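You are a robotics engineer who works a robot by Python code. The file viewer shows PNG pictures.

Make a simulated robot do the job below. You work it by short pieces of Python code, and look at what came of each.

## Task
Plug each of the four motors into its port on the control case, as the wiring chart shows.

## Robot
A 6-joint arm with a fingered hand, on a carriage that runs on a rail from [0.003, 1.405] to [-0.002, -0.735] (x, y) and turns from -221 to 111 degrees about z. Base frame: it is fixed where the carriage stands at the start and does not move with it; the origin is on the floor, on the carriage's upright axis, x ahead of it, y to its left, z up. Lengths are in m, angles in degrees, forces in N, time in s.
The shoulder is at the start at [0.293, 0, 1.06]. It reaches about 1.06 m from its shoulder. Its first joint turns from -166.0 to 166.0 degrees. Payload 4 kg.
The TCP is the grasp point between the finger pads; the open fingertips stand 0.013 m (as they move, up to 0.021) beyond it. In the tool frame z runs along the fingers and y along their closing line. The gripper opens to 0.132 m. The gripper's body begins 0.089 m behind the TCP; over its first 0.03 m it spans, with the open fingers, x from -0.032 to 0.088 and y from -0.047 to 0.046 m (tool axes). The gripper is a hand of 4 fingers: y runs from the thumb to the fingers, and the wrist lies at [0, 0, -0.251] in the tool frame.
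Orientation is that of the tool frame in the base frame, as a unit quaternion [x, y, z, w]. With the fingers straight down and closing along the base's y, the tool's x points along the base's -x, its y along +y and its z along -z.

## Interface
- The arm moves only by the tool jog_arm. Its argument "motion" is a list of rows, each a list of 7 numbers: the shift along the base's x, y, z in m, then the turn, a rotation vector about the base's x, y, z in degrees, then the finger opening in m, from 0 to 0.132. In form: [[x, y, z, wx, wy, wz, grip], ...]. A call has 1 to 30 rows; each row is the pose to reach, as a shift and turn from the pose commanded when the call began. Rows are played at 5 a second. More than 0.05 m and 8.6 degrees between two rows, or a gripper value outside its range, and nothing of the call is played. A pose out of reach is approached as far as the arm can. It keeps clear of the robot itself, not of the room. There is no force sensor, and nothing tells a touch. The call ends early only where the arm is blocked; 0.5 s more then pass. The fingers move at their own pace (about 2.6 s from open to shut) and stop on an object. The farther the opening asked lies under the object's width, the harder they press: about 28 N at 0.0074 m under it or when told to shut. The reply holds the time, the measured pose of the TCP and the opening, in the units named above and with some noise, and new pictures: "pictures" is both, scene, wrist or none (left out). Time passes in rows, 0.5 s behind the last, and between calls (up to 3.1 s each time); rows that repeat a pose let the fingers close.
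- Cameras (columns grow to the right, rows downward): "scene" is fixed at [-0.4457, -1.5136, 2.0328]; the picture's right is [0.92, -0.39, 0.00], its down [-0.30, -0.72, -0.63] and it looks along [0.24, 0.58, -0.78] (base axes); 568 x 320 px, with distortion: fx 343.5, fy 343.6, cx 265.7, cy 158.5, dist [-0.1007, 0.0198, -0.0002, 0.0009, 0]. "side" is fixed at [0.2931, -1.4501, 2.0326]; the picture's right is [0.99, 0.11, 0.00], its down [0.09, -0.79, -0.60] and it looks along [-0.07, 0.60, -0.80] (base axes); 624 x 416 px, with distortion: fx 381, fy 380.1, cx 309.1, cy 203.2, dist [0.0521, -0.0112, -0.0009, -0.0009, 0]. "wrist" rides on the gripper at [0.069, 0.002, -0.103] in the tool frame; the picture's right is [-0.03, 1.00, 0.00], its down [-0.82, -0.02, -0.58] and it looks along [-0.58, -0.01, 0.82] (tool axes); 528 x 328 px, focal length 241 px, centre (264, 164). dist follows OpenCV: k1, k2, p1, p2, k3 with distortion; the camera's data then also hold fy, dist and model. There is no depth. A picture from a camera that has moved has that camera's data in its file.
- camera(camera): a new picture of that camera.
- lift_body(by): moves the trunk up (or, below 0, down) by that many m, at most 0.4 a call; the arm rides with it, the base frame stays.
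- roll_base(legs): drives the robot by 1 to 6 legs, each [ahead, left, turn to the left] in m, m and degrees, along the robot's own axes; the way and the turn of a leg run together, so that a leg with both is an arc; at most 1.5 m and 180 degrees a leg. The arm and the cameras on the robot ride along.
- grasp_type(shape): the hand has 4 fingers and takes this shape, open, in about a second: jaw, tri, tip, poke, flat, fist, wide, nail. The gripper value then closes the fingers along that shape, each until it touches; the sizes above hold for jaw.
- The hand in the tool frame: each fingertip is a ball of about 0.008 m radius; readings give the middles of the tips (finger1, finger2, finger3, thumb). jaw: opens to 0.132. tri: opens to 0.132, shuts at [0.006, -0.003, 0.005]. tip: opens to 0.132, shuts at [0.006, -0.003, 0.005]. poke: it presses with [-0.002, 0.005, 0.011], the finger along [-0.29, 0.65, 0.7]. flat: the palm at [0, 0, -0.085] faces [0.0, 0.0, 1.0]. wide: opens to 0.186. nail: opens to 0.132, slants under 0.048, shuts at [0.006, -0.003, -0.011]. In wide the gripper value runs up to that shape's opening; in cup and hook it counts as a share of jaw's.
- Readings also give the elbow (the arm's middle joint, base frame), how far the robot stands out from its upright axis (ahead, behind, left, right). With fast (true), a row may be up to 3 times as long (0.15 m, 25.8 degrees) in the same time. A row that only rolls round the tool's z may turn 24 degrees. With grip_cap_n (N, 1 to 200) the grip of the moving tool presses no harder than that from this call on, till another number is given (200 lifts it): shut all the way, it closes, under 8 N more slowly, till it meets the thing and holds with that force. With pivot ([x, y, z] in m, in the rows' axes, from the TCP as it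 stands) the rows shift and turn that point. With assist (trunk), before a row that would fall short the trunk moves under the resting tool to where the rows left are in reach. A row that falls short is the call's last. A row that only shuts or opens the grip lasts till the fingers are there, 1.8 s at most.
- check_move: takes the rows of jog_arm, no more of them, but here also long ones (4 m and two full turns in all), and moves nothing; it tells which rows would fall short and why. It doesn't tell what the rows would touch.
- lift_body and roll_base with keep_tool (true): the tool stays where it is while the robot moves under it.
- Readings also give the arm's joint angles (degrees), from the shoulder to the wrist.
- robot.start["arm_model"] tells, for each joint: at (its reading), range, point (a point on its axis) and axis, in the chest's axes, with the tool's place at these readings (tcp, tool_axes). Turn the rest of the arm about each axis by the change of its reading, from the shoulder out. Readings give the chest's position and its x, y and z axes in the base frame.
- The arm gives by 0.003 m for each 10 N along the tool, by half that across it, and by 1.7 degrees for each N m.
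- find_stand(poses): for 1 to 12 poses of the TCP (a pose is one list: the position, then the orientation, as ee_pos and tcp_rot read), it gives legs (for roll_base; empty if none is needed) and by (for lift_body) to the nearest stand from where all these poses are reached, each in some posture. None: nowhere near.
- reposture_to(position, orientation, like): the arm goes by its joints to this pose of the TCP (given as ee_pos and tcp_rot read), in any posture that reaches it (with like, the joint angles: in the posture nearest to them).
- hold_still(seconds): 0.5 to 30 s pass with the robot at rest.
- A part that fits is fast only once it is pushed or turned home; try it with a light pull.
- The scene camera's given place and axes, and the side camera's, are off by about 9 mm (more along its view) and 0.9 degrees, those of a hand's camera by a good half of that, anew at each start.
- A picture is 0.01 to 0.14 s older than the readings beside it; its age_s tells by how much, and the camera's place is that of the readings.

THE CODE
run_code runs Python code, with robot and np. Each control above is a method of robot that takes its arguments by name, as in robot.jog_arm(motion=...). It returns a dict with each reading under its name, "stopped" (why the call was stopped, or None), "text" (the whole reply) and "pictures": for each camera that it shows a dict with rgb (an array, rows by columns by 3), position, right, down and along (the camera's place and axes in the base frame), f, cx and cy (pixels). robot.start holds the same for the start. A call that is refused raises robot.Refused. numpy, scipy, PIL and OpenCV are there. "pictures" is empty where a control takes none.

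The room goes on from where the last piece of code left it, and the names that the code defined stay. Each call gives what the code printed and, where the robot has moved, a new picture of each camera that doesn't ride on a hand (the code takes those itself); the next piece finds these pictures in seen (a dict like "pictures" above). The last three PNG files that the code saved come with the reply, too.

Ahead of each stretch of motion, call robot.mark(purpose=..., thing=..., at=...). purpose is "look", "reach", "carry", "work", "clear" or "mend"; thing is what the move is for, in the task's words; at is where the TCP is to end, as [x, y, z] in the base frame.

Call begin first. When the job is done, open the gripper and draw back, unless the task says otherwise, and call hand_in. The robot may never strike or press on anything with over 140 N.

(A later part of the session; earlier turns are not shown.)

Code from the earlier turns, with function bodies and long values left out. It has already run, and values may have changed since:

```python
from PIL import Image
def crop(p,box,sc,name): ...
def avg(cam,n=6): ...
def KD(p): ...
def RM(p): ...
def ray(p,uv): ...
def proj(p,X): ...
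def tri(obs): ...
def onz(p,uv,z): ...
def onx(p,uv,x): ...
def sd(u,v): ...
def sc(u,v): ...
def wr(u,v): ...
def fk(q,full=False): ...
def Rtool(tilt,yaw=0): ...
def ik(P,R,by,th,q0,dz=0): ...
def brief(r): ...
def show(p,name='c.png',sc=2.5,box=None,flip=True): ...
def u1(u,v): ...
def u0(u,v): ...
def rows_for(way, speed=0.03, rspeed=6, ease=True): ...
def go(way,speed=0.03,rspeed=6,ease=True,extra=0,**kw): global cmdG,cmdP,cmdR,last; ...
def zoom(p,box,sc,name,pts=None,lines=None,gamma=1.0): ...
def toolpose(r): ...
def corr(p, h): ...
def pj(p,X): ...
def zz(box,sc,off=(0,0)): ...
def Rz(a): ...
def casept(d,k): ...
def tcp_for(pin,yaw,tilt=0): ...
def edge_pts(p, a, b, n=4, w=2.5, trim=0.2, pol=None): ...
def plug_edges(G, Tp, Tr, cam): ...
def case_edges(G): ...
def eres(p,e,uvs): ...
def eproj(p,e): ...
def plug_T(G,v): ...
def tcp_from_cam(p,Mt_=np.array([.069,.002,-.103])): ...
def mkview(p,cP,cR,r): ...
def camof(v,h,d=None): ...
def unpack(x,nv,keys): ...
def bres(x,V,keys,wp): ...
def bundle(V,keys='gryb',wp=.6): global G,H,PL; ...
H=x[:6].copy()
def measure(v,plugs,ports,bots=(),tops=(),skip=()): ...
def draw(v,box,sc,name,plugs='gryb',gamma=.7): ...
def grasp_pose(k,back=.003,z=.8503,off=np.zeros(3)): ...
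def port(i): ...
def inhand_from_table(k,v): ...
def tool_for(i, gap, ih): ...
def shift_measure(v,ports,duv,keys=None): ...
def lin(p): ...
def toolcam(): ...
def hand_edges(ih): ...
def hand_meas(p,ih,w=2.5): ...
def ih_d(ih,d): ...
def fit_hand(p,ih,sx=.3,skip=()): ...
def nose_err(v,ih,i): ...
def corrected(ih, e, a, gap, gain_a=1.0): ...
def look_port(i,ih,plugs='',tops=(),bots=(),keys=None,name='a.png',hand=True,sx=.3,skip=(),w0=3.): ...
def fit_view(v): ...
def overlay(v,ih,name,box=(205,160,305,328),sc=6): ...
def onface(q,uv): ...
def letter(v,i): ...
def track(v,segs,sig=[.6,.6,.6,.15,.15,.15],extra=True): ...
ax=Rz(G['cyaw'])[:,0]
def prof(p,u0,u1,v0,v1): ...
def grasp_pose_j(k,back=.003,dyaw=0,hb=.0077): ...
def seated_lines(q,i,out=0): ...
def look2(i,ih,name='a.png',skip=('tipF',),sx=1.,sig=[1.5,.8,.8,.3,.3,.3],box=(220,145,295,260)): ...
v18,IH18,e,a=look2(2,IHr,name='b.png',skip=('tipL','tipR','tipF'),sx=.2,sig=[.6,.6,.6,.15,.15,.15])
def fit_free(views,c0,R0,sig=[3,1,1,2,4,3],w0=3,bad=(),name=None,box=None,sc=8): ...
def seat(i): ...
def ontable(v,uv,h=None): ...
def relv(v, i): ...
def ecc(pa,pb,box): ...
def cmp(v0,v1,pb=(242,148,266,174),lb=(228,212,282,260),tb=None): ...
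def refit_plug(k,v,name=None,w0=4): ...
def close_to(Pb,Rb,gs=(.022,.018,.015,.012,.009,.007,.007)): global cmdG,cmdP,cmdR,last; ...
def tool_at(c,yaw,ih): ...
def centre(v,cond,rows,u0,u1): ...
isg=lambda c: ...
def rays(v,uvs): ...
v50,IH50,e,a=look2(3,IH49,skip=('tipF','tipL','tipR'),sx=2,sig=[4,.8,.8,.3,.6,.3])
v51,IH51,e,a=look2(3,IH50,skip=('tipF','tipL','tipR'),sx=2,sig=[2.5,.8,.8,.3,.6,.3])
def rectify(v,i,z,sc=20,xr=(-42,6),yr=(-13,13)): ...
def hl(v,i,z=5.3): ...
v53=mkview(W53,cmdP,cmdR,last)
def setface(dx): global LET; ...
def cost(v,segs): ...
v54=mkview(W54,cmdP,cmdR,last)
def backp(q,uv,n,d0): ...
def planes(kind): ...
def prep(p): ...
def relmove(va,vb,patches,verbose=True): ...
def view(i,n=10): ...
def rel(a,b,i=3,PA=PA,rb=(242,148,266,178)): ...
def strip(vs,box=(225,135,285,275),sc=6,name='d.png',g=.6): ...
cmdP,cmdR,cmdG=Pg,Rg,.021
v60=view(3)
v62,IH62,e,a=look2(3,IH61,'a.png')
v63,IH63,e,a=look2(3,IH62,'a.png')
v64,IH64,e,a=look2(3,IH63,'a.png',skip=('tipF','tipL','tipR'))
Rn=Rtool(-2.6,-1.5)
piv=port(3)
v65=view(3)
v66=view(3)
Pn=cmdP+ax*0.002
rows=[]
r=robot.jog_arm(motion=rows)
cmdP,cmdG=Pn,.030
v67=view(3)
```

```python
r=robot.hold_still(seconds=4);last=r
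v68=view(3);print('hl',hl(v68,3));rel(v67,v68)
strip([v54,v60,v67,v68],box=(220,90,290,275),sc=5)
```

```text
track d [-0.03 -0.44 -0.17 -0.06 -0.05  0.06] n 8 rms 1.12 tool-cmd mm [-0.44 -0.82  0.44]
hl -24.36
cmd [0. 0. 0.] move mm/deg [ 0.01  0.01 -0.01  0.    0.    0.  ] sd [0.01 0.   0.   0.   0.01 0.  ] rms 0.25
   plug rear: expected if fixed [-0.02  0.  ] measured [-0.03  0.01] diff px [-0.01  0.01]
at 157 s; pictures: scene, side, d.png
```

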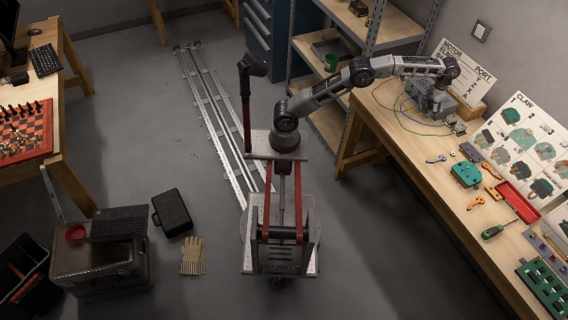

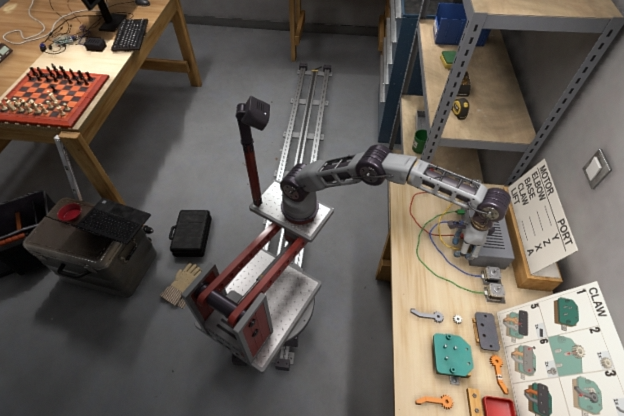

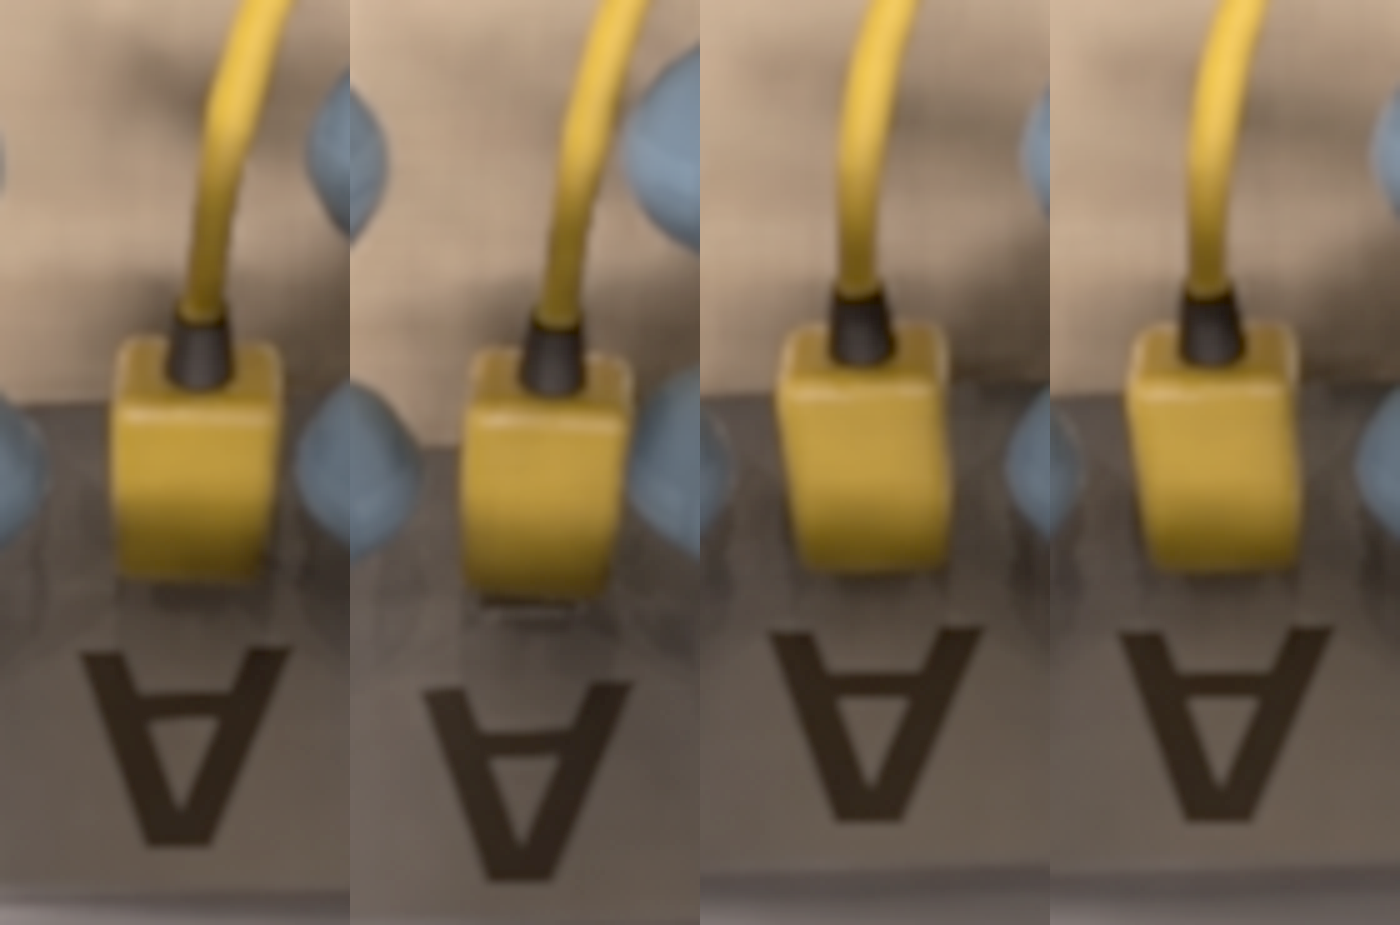

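```python
show(v53['img'],'c.png',2.6,None,False)
ims=[]
for v,i in [(v53,0),(v53,1),(v53,2),(v53,3),(v54,3),(v68,3)]:
    im,xs,ys=rectify(v,i,5.9,10,xr=(-60,6),yr=(-16,16));im=(255*(im/255.)**.7).astype(np.uint8).copy()
    for y_ in (-7.95,0,7.95):
        c=int(round((y_+16)*10));im[::6,c]=(0,255,255)
    for x_ in (0,-25.1):
        c=int(round((x_+60)*10));im[c,::6]=(0,255,255)
    ims.append(im)
Image.fromarray(np.hstack(ims)).save('d.png')
```

```text
at 157 s; pictures: c.png, d.png
```

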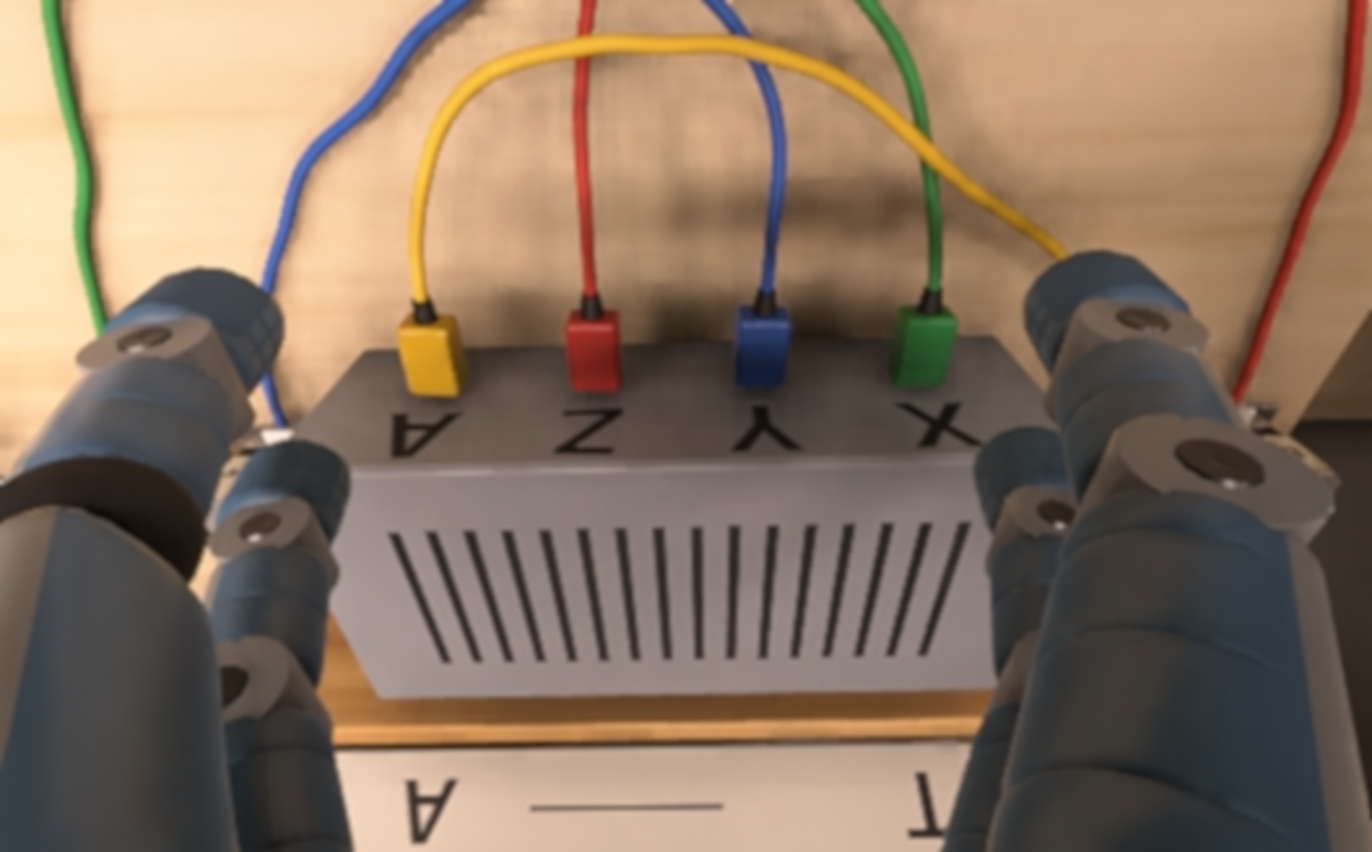

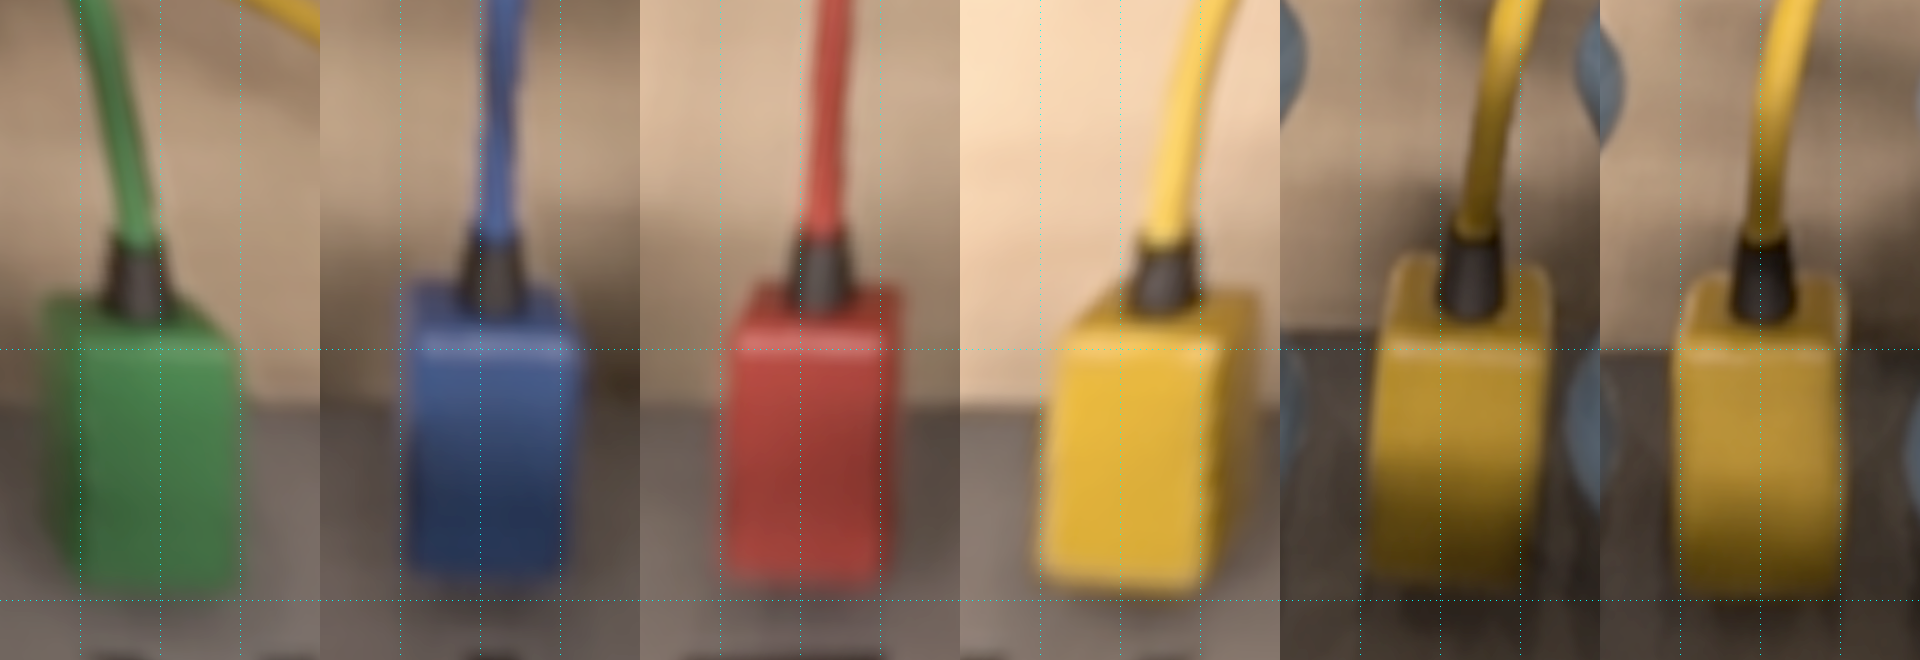

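```python
from PIL import ImageDraw
def panel(lst,name,z=5.9,sc=9,g=.6):
    ims=[]
    for k,i in lst:
        v=globals()[k]
        im,xs,ys=rectify(v,i,z,sc,xr=(-42,8),yr=(-13,13));im=im/255.;im=(255*np.clip(im/np.percentile(im,99.5),0,1)**g).astype(np.uint8).copy()
        for y_ in (-7.95,7.95):
            c=int(round((y_+13)*sc));im[::6,c]=(0,255,255)
        for x_ in (0,-25.1):
            c=int(round((x_+42)*sc));im[c,::6]=(0,255,255)
        I=Image.fromarray(im);ImageDraw.Draw(I).text((4,4),k,fill=(255,255,255));ims.append(np.array(I))
    return np.hstack(ims)
A=panel([('v10',0),('v12',0),('v25',0),('v30',0),('v31',0),('v35',0),('v42',0),('v53',0)],'')
B=panel([('v21',2),('v25',2),('v32',2),('v35',2),('v42',2),('v46',2),('v53',2),('v68',2)],'')
Image.fromarray(np.vstack([A,B])).save('c.png')
A=panel([('v41',1),('v42',1),('v43',1),('v46',1),('v51',1),('v53',1),('v58',1),('v65',1)],'')
B=panel([('v50',3),('v51',3),('v53',3),('v54',3),('v55',3),('v65',3),('v66',3),('v68',3)],'')
Image.fromarray(np.vstack([A,B])).save('d.png')
```

```text
at 157 s; pictures: c.png, d.png
```

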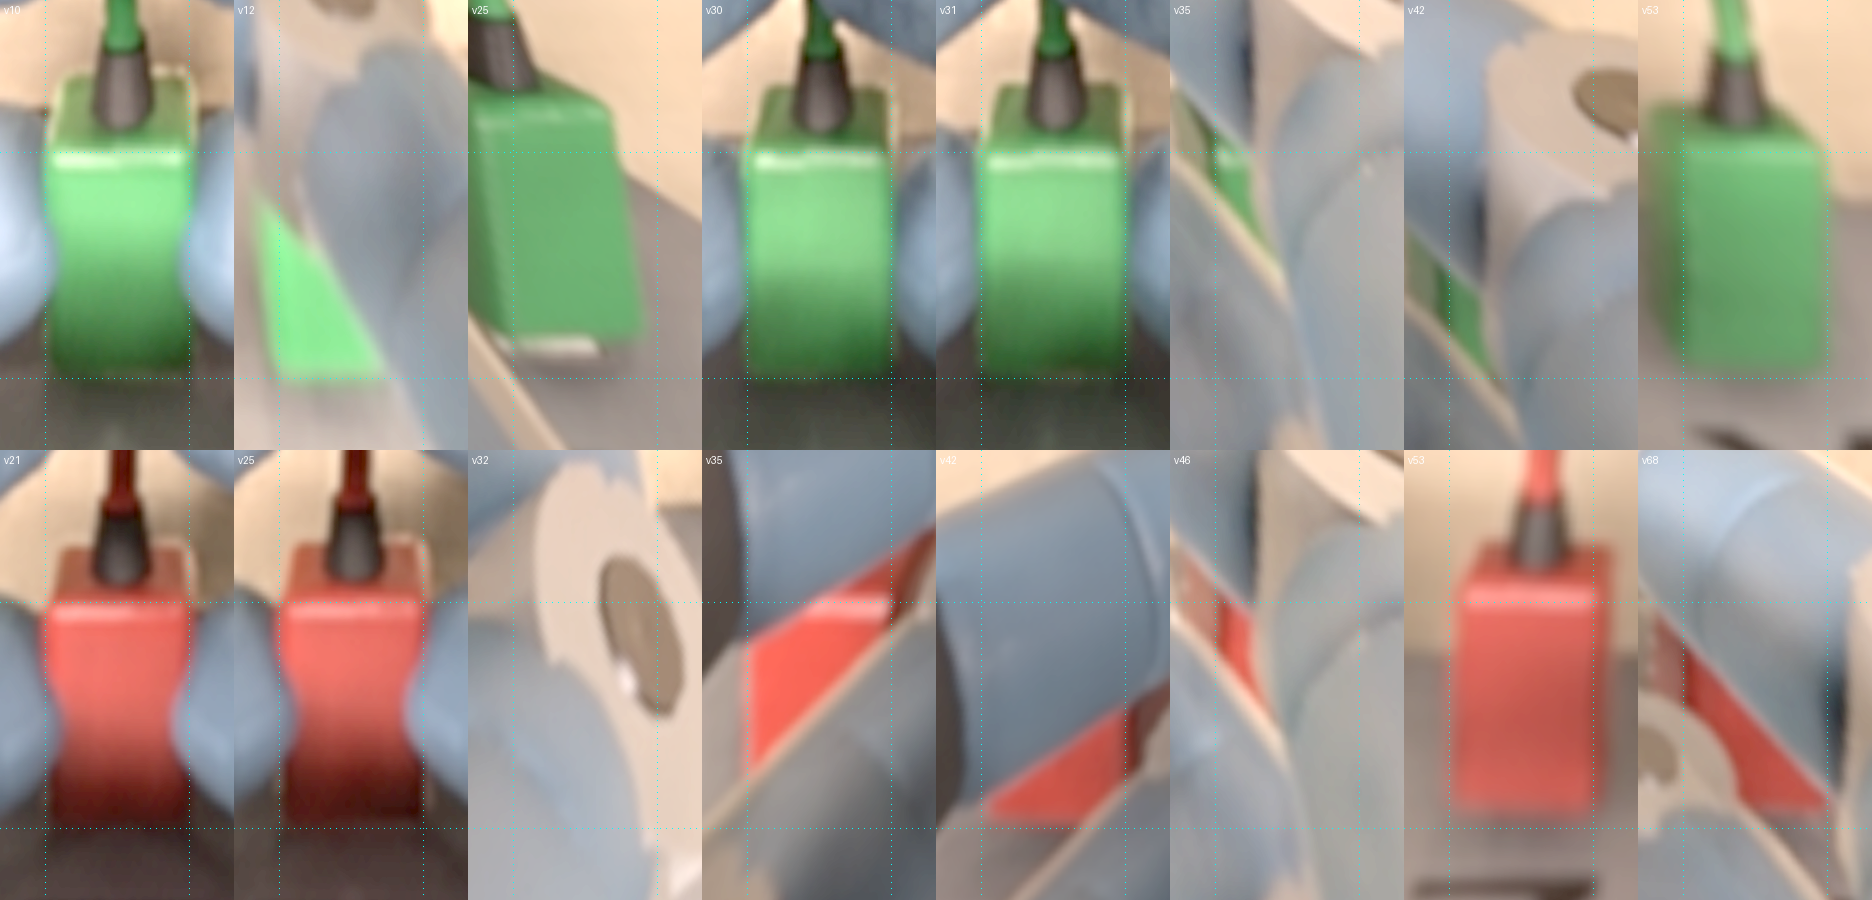

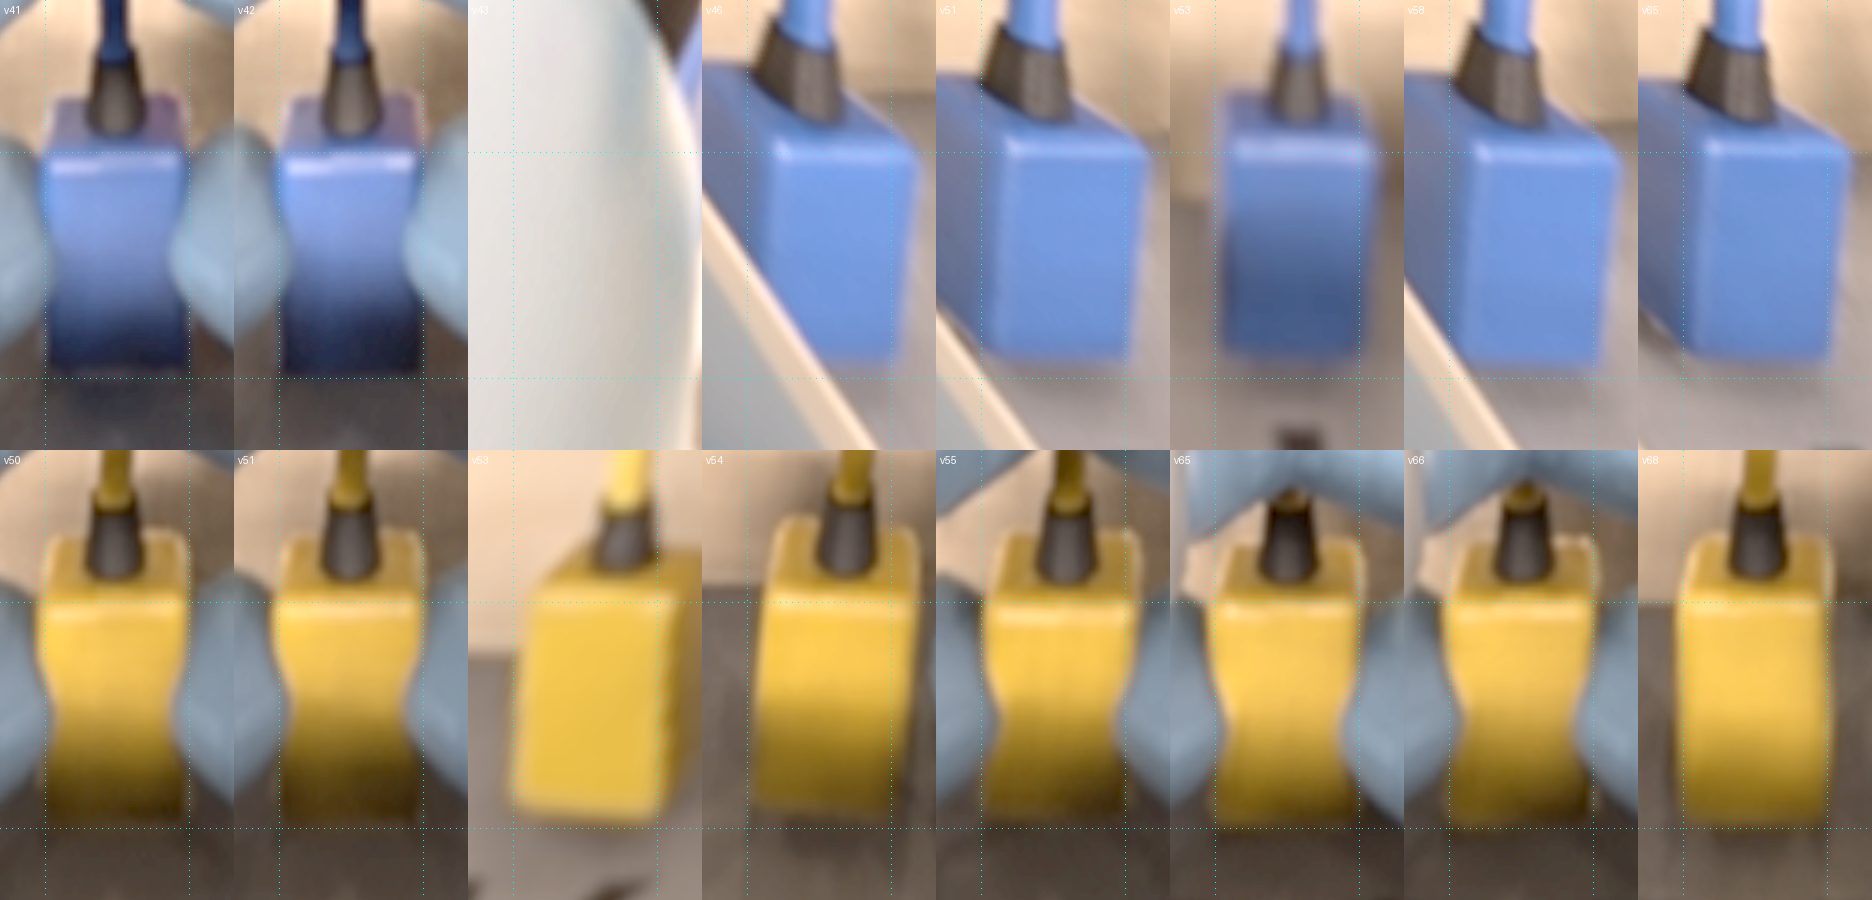

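```python
Rg=Rtool(-2.6,-1.5);Pg=np.array([0.7414,port(2)[1]+0.0017,0.8922])
robot.mark(purpose='mend',thing='BASE motor plug in port Z: grip it to seat it fully',at=[float(x) for x in Pg])
P0=cmdP.copy()
way=[(P0+[-0.001,0,0.012],Rg,.030),(P0+[-0.002,0.008,0.021],Rg,.030),(Pg+[-0.0005,-0.008,0.021],Rg,.030),(Pg+[0,0,0.013],Rg,.028),(Pg,Rg,.026)]
r=go(way,speed=0.011,extra=0)
v69=view(2);print('hl',hl(v69,2))
show(v69['img'],'c.png',2.5,None,False)
Image.fromarray(panel([('v25',2),('v69',2),('v68',3),('v31',0),('v69',0),('v53',0)],'')).save('d.png')
```

```text
10 rows; stopped None t 159.2 pos [0.7419, -0.6586, 0.8926] err mm [ 0.5 -0.1  0.4] rot err [ 0.07 -0.08 -0.22] grip 0.0251 q [86.1, 37.3, 0.0, 55.8, -0.8, 89.4, -110.1]
 tips [[0.0187, 0.0204, 0.006], [-0.0182, 0.021, 0.0044], [-0.0179, -0.0207, 0.0054], [0.0189, -0.0209, 0.0063]]
track d [ 0.72 -0.35 -0.3   0.05 -0.02 -0.01] n 8 rms 0.65 tool-cmd mm [ 1.01 -0.18  0.6 ]
hl -25.0
at 159 s; pictures: scene, side, c.png, d.png
```

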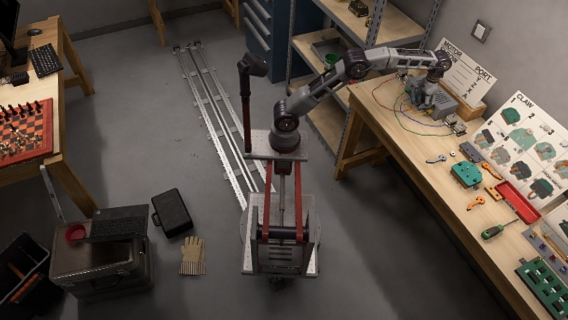

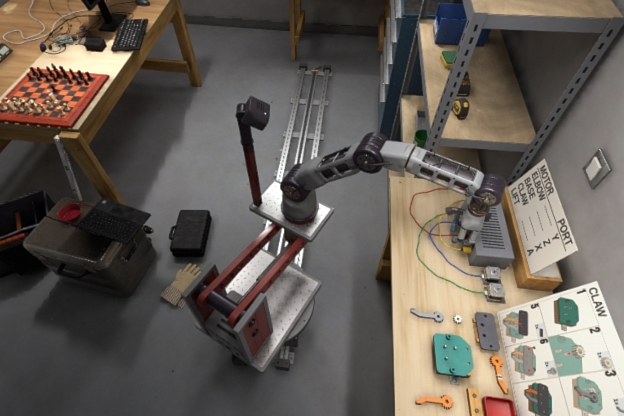

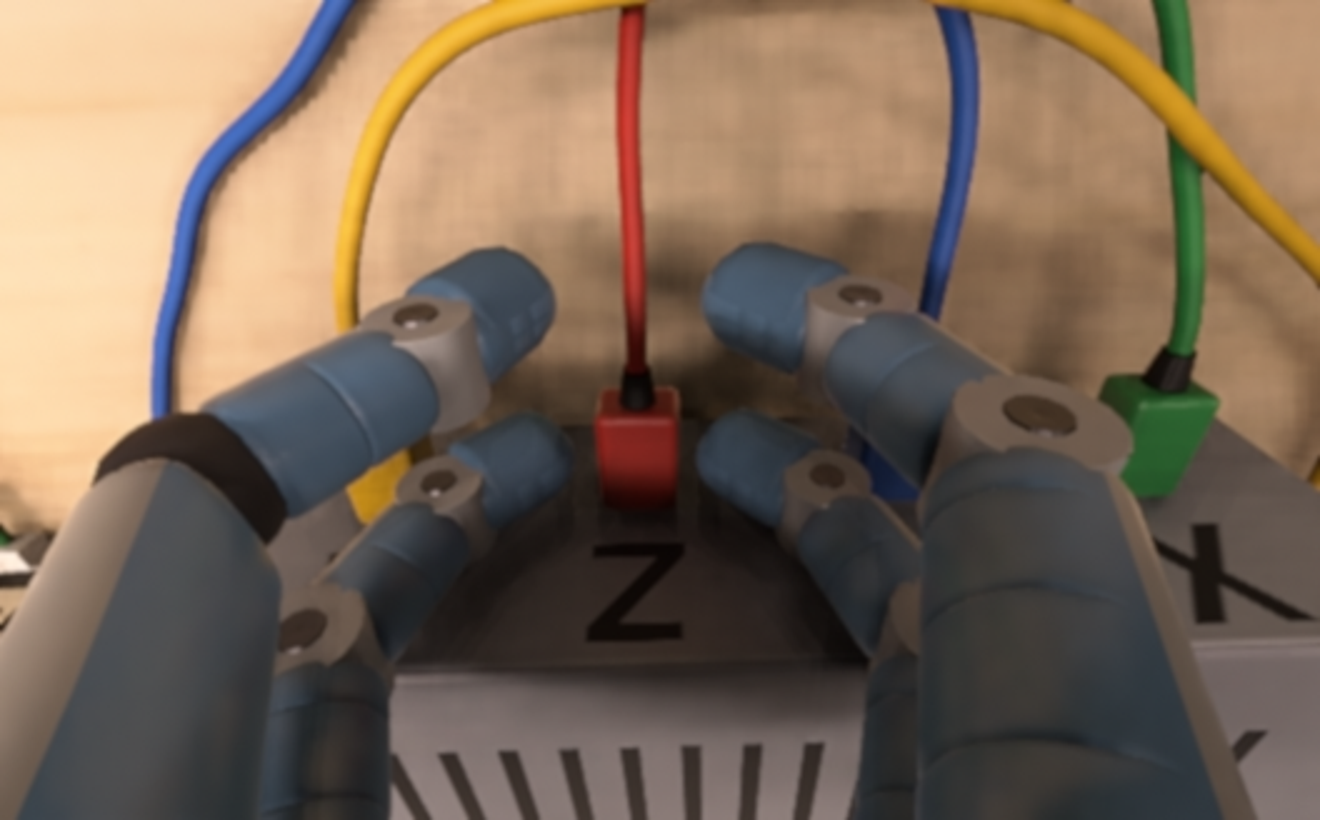

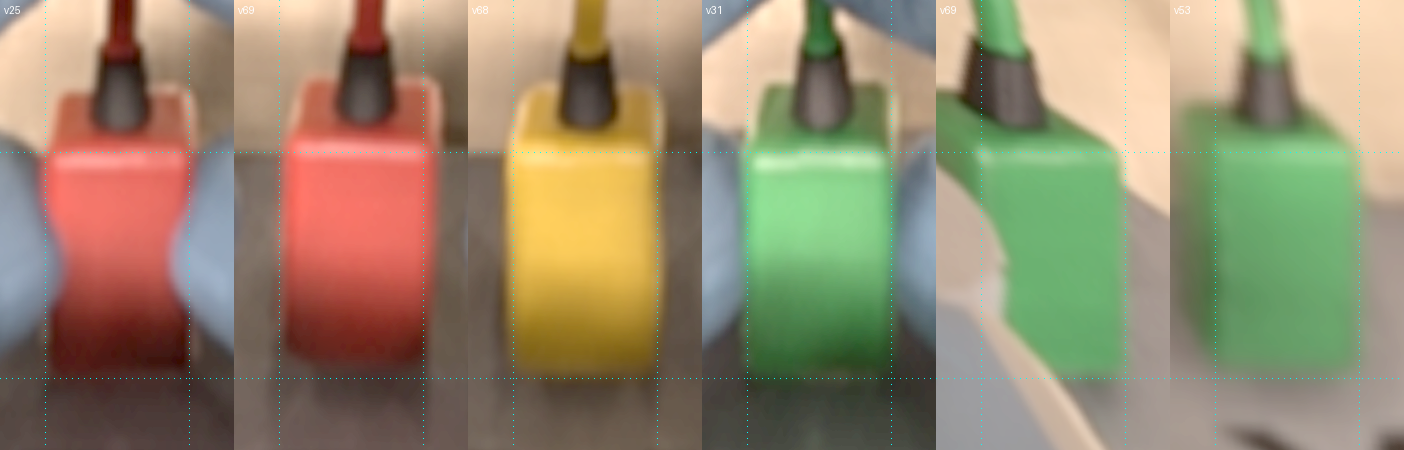

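```python
r=close_to(cmdP+np.array([0,0.0002,0]),cmdR)
q=camof(view(2),H);Pc,Rc=seat(2);Pc=Pc-ax*0.0008
ih0=(q['tR'].T@(Pc-q['tP']),q['tR'].T@Rc)
v70,IH70,e,a=look2(2,ih0,'a.png',skip=('tipF','tipL','tipR'));print(IH70,'hl',hl(v70,2))
show(v70['img'],'c.png',4.5,(130,70,390,290),False)
```

```text
{'stopped': None, 'time_s': 161.5, 'ee_pos': [0.7418, -0.6585, 0.8926], 'tcp_rot': [0.015, 1.0, 0.001, -0.022], 'grip_width': 0.0087, 'joint angles': [86.1, 37.3, 0.0, 55.8, -0.8, 89.4, -110.1]}
[[0.0182, 0.0035, 0.0013], [-0.0178, 0.0128, 0.0046], [-0.0178, -0.0141, 0.0052], [0.0178, -0.0058, 0.0017]]
track d [ 0.7  -0.34 -0.26  0.06 -0.04 -0.02] n 8 rms 0.89 tool-cmd mm [ 0.94 -0.21  0.63]
track d [ 0.85 -0.3  -0.42  0.09 -0.14 -0.08] n 8 rms 0.74 tool-cmd mm [ 1.09 -0.18  0.47]
in-hand change (mm, deg; +pitch = nose down) [-0.52 -0.26 -0.29 -0.06 -0.13  0.36] rms 0.5 ['rearL', 'sideR', 'rtop']
nose - port (mm) [ 7.81 -0.12 -0.33] angles [-0.03 -0.23  0.31]
(array([-0.0201, -0.0013,  0.0091]), array([[-0.9985,  0.0272,  0.0472],
       [ 0.0274,  0.9996,  0.0034],
       [-0.0471,  0.0047, -0.9989]])) hl -25.14
at 162 s; pictures: scene, side, a.png, c.png
```

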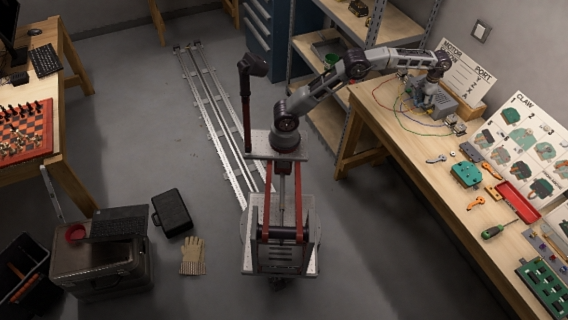

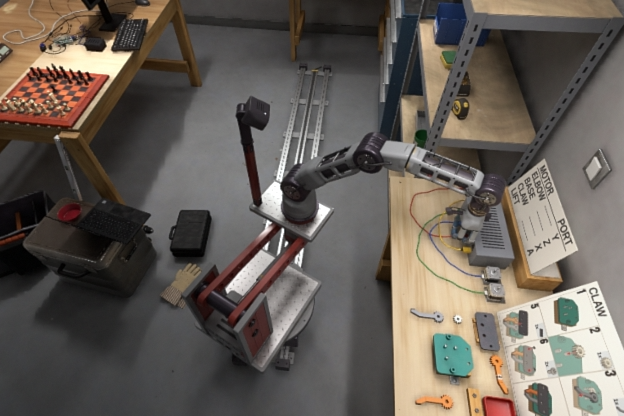

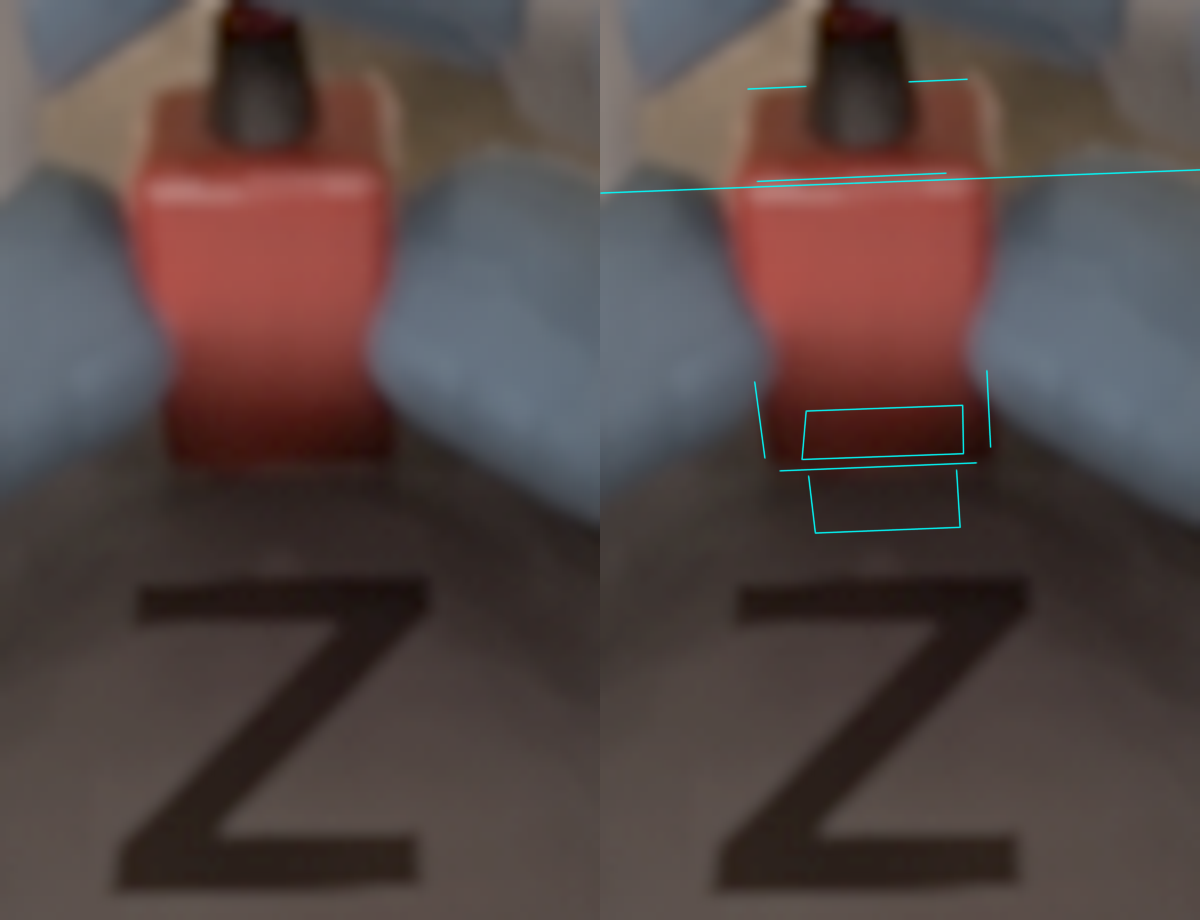

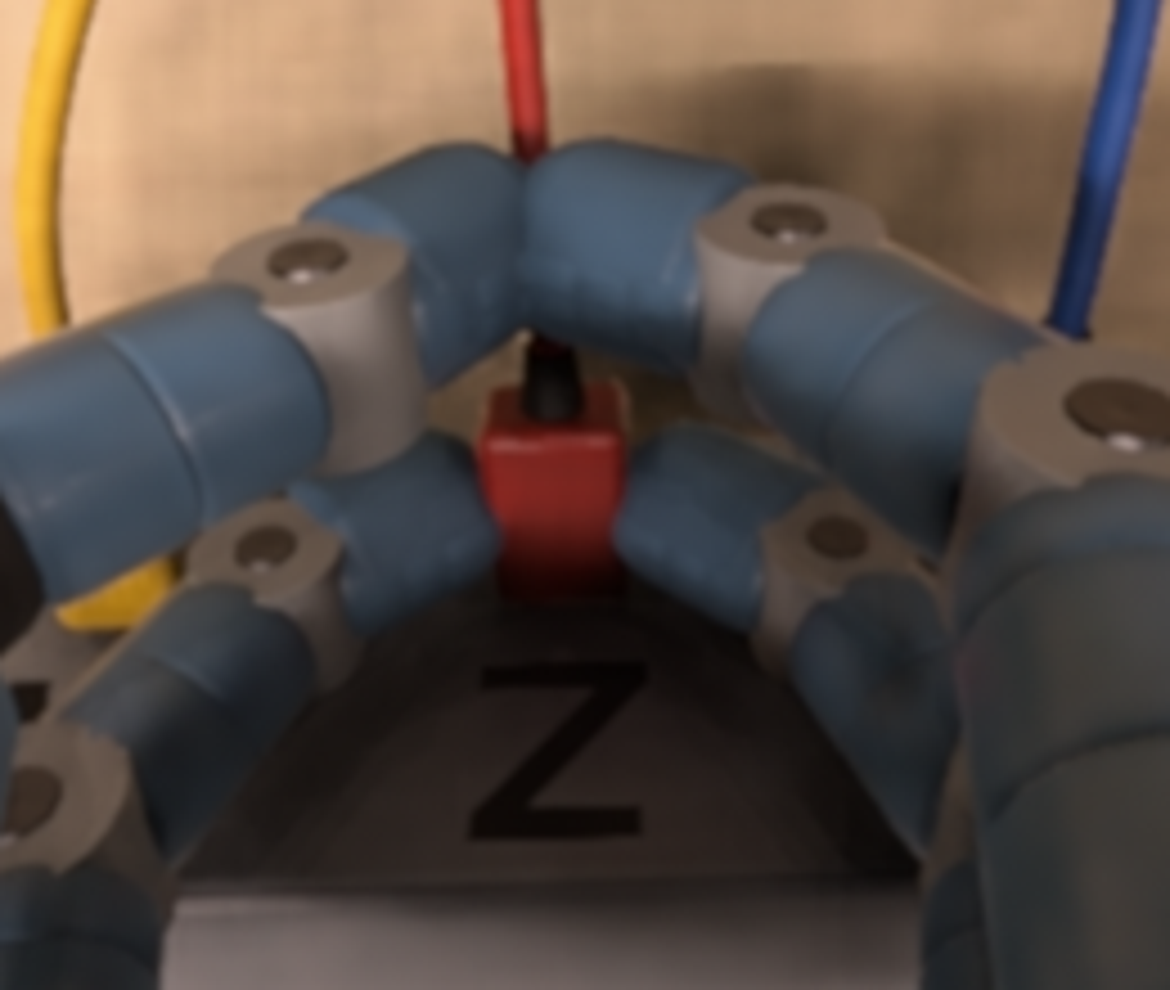

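```python
robot.mark(purpose='mend',thing='BASE motor plug: draw clear of port Z, then press home again',at=[float(x) for x in cmdP-ax*0.009])
cmdG=0.0
r=go([(cmdP-ax*0.009+np.array([0,0.0004,0]),cmdR,0.0)],speed=0.002,extra=1)
v71,IH71,e,a=look2(2,IH70,'a.png')
strip([v18,v62,v63,v71],box=(225,150,290,260),sc=7)
```

```text
7 rows; stopped None t 163.1 pos [0.7319, -0.6567, 0.8915] err mm [-0.5  1.1 -0.7] rot err [ 0.07 -0.08 -0.22] grip 0.0078 q [86.3, 35.6, 0.0, 58.8, -0.8, 88.0, -110.3]
 tips [[0.0179, 0.0016, 0.0018], [-0.0178, 0.0128, 0.0046], [-0.0178, -0.0135, 0.0051], [0.019, -0.0051, 0.0022]]
track d [ 1.11  0.03  0.22  0.23  0.05 -0.12] n 8 rms 0.89 tool-cmd mm [1.09 0.1  0.11]
in-hand change (mm, deg; +pitch = nose down) [-0.07  0.47  0.1   0.09 -0.77 -1.31] rms 0.3 ['tipL', 'front', 'sideL', 'rearL', 'sideR', 'rtop']
nose - port (mm) [-1.3   0.48 -0.44] angles [ 0.18 -0.82 -1.09]
at 170 s; pictures: scene, side, a.png, d.png
```

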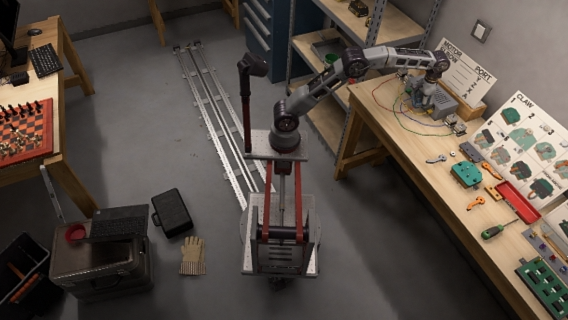

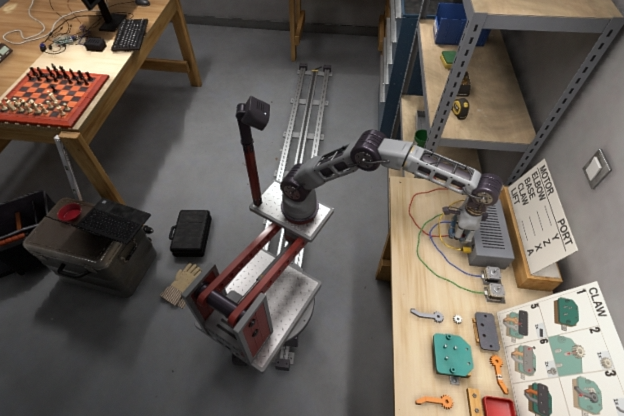

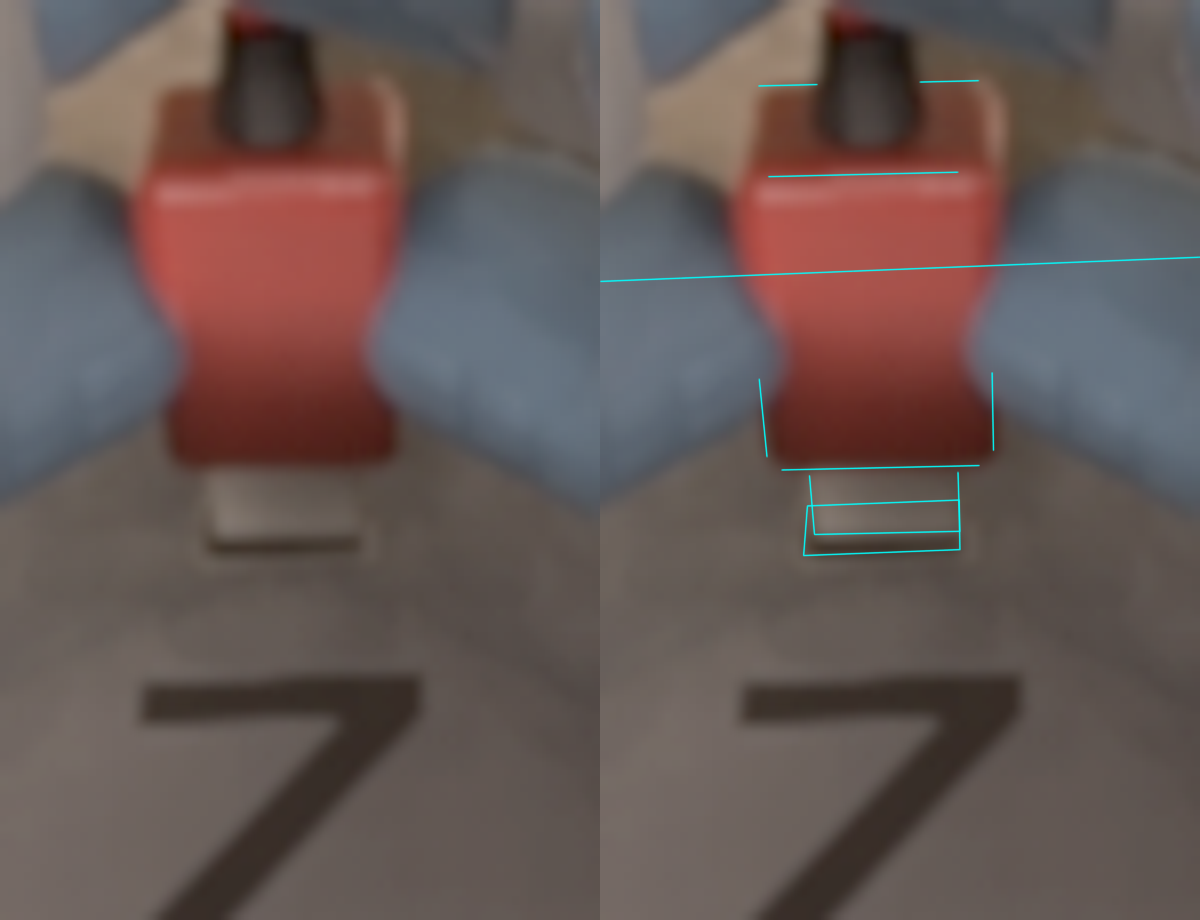

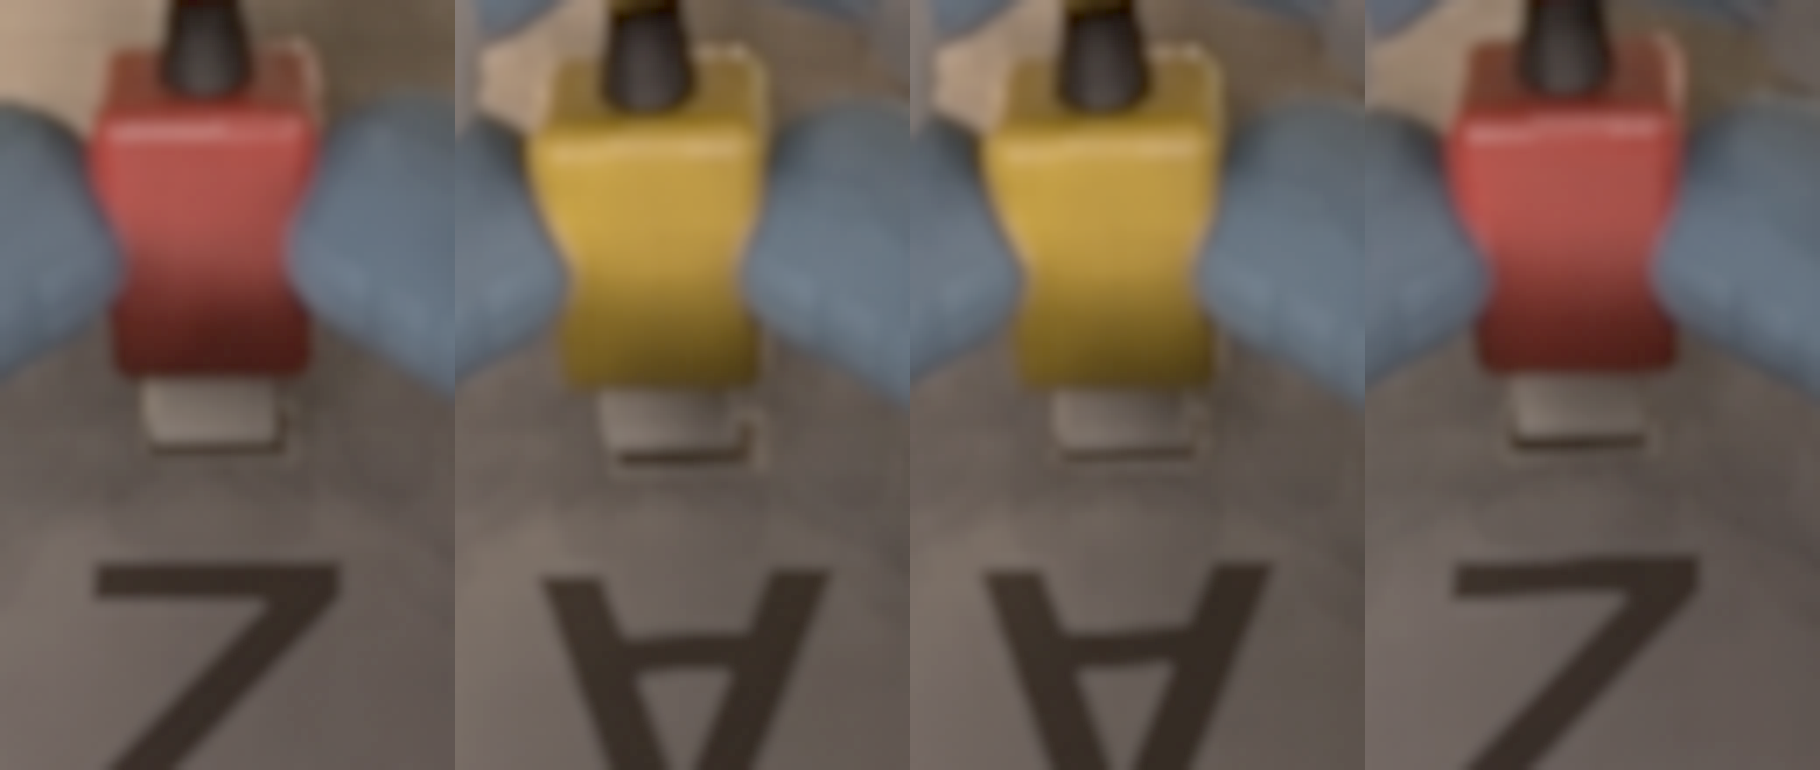

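```python
robot.mark(purpose='mend',thing='BASE motor plug: into port Z again and home',at=[0.744,-0.6586,0.8922])
P0=cmdP.copy()
r=go([(P0+ax*0.0015+[0,-0.0006,0],cmdR,0.0),(P0+ax*0.0068+[0,-0.0006,0],cmdR,0.0)],speed=0.0016,extra=0)
v72,IH72,e,a=look2(2,IH71,'a.png',skip=('tipF','tipL','tipR'))
```

```text
6 rows; stopped None t 171.8 pos [0.7371, -0.658, 0.893] err mm [-2.1  0.5  0.8] rot err [ 0.08  0.15 -0.11] grip 0.0078 q [86.2, 36.8, 0.0, 56.7, -0.9, 89.2, -110.2]
 tips [[0.0179, 0.0016, 0.0018], [-0.0178, 0.0128, 0.0046], [-0.0178, -0.0135, 0.0051], [0.019, -0.0051, 0.0022]]
track d [ 0.51 -0.07  0.25  0.28  0.24  0.01] n 8 rms 0.82 tool-cmd mm [-0.44  0.01  0.78]
in-hand change (mm, deg; +pitch = nose down) [-0.33 -0.22 -0.42 -0.03  1.83  0.43] rms 0.48 ['sideL', 'rearL', 'sideR', 'rearR', 'rtop']
nose - port (mm) [ 3.58 -0.16 -1.11] angles [ 0.22  1.34 -0.51]
at 178 s; pictures: scene, side, a.png
```

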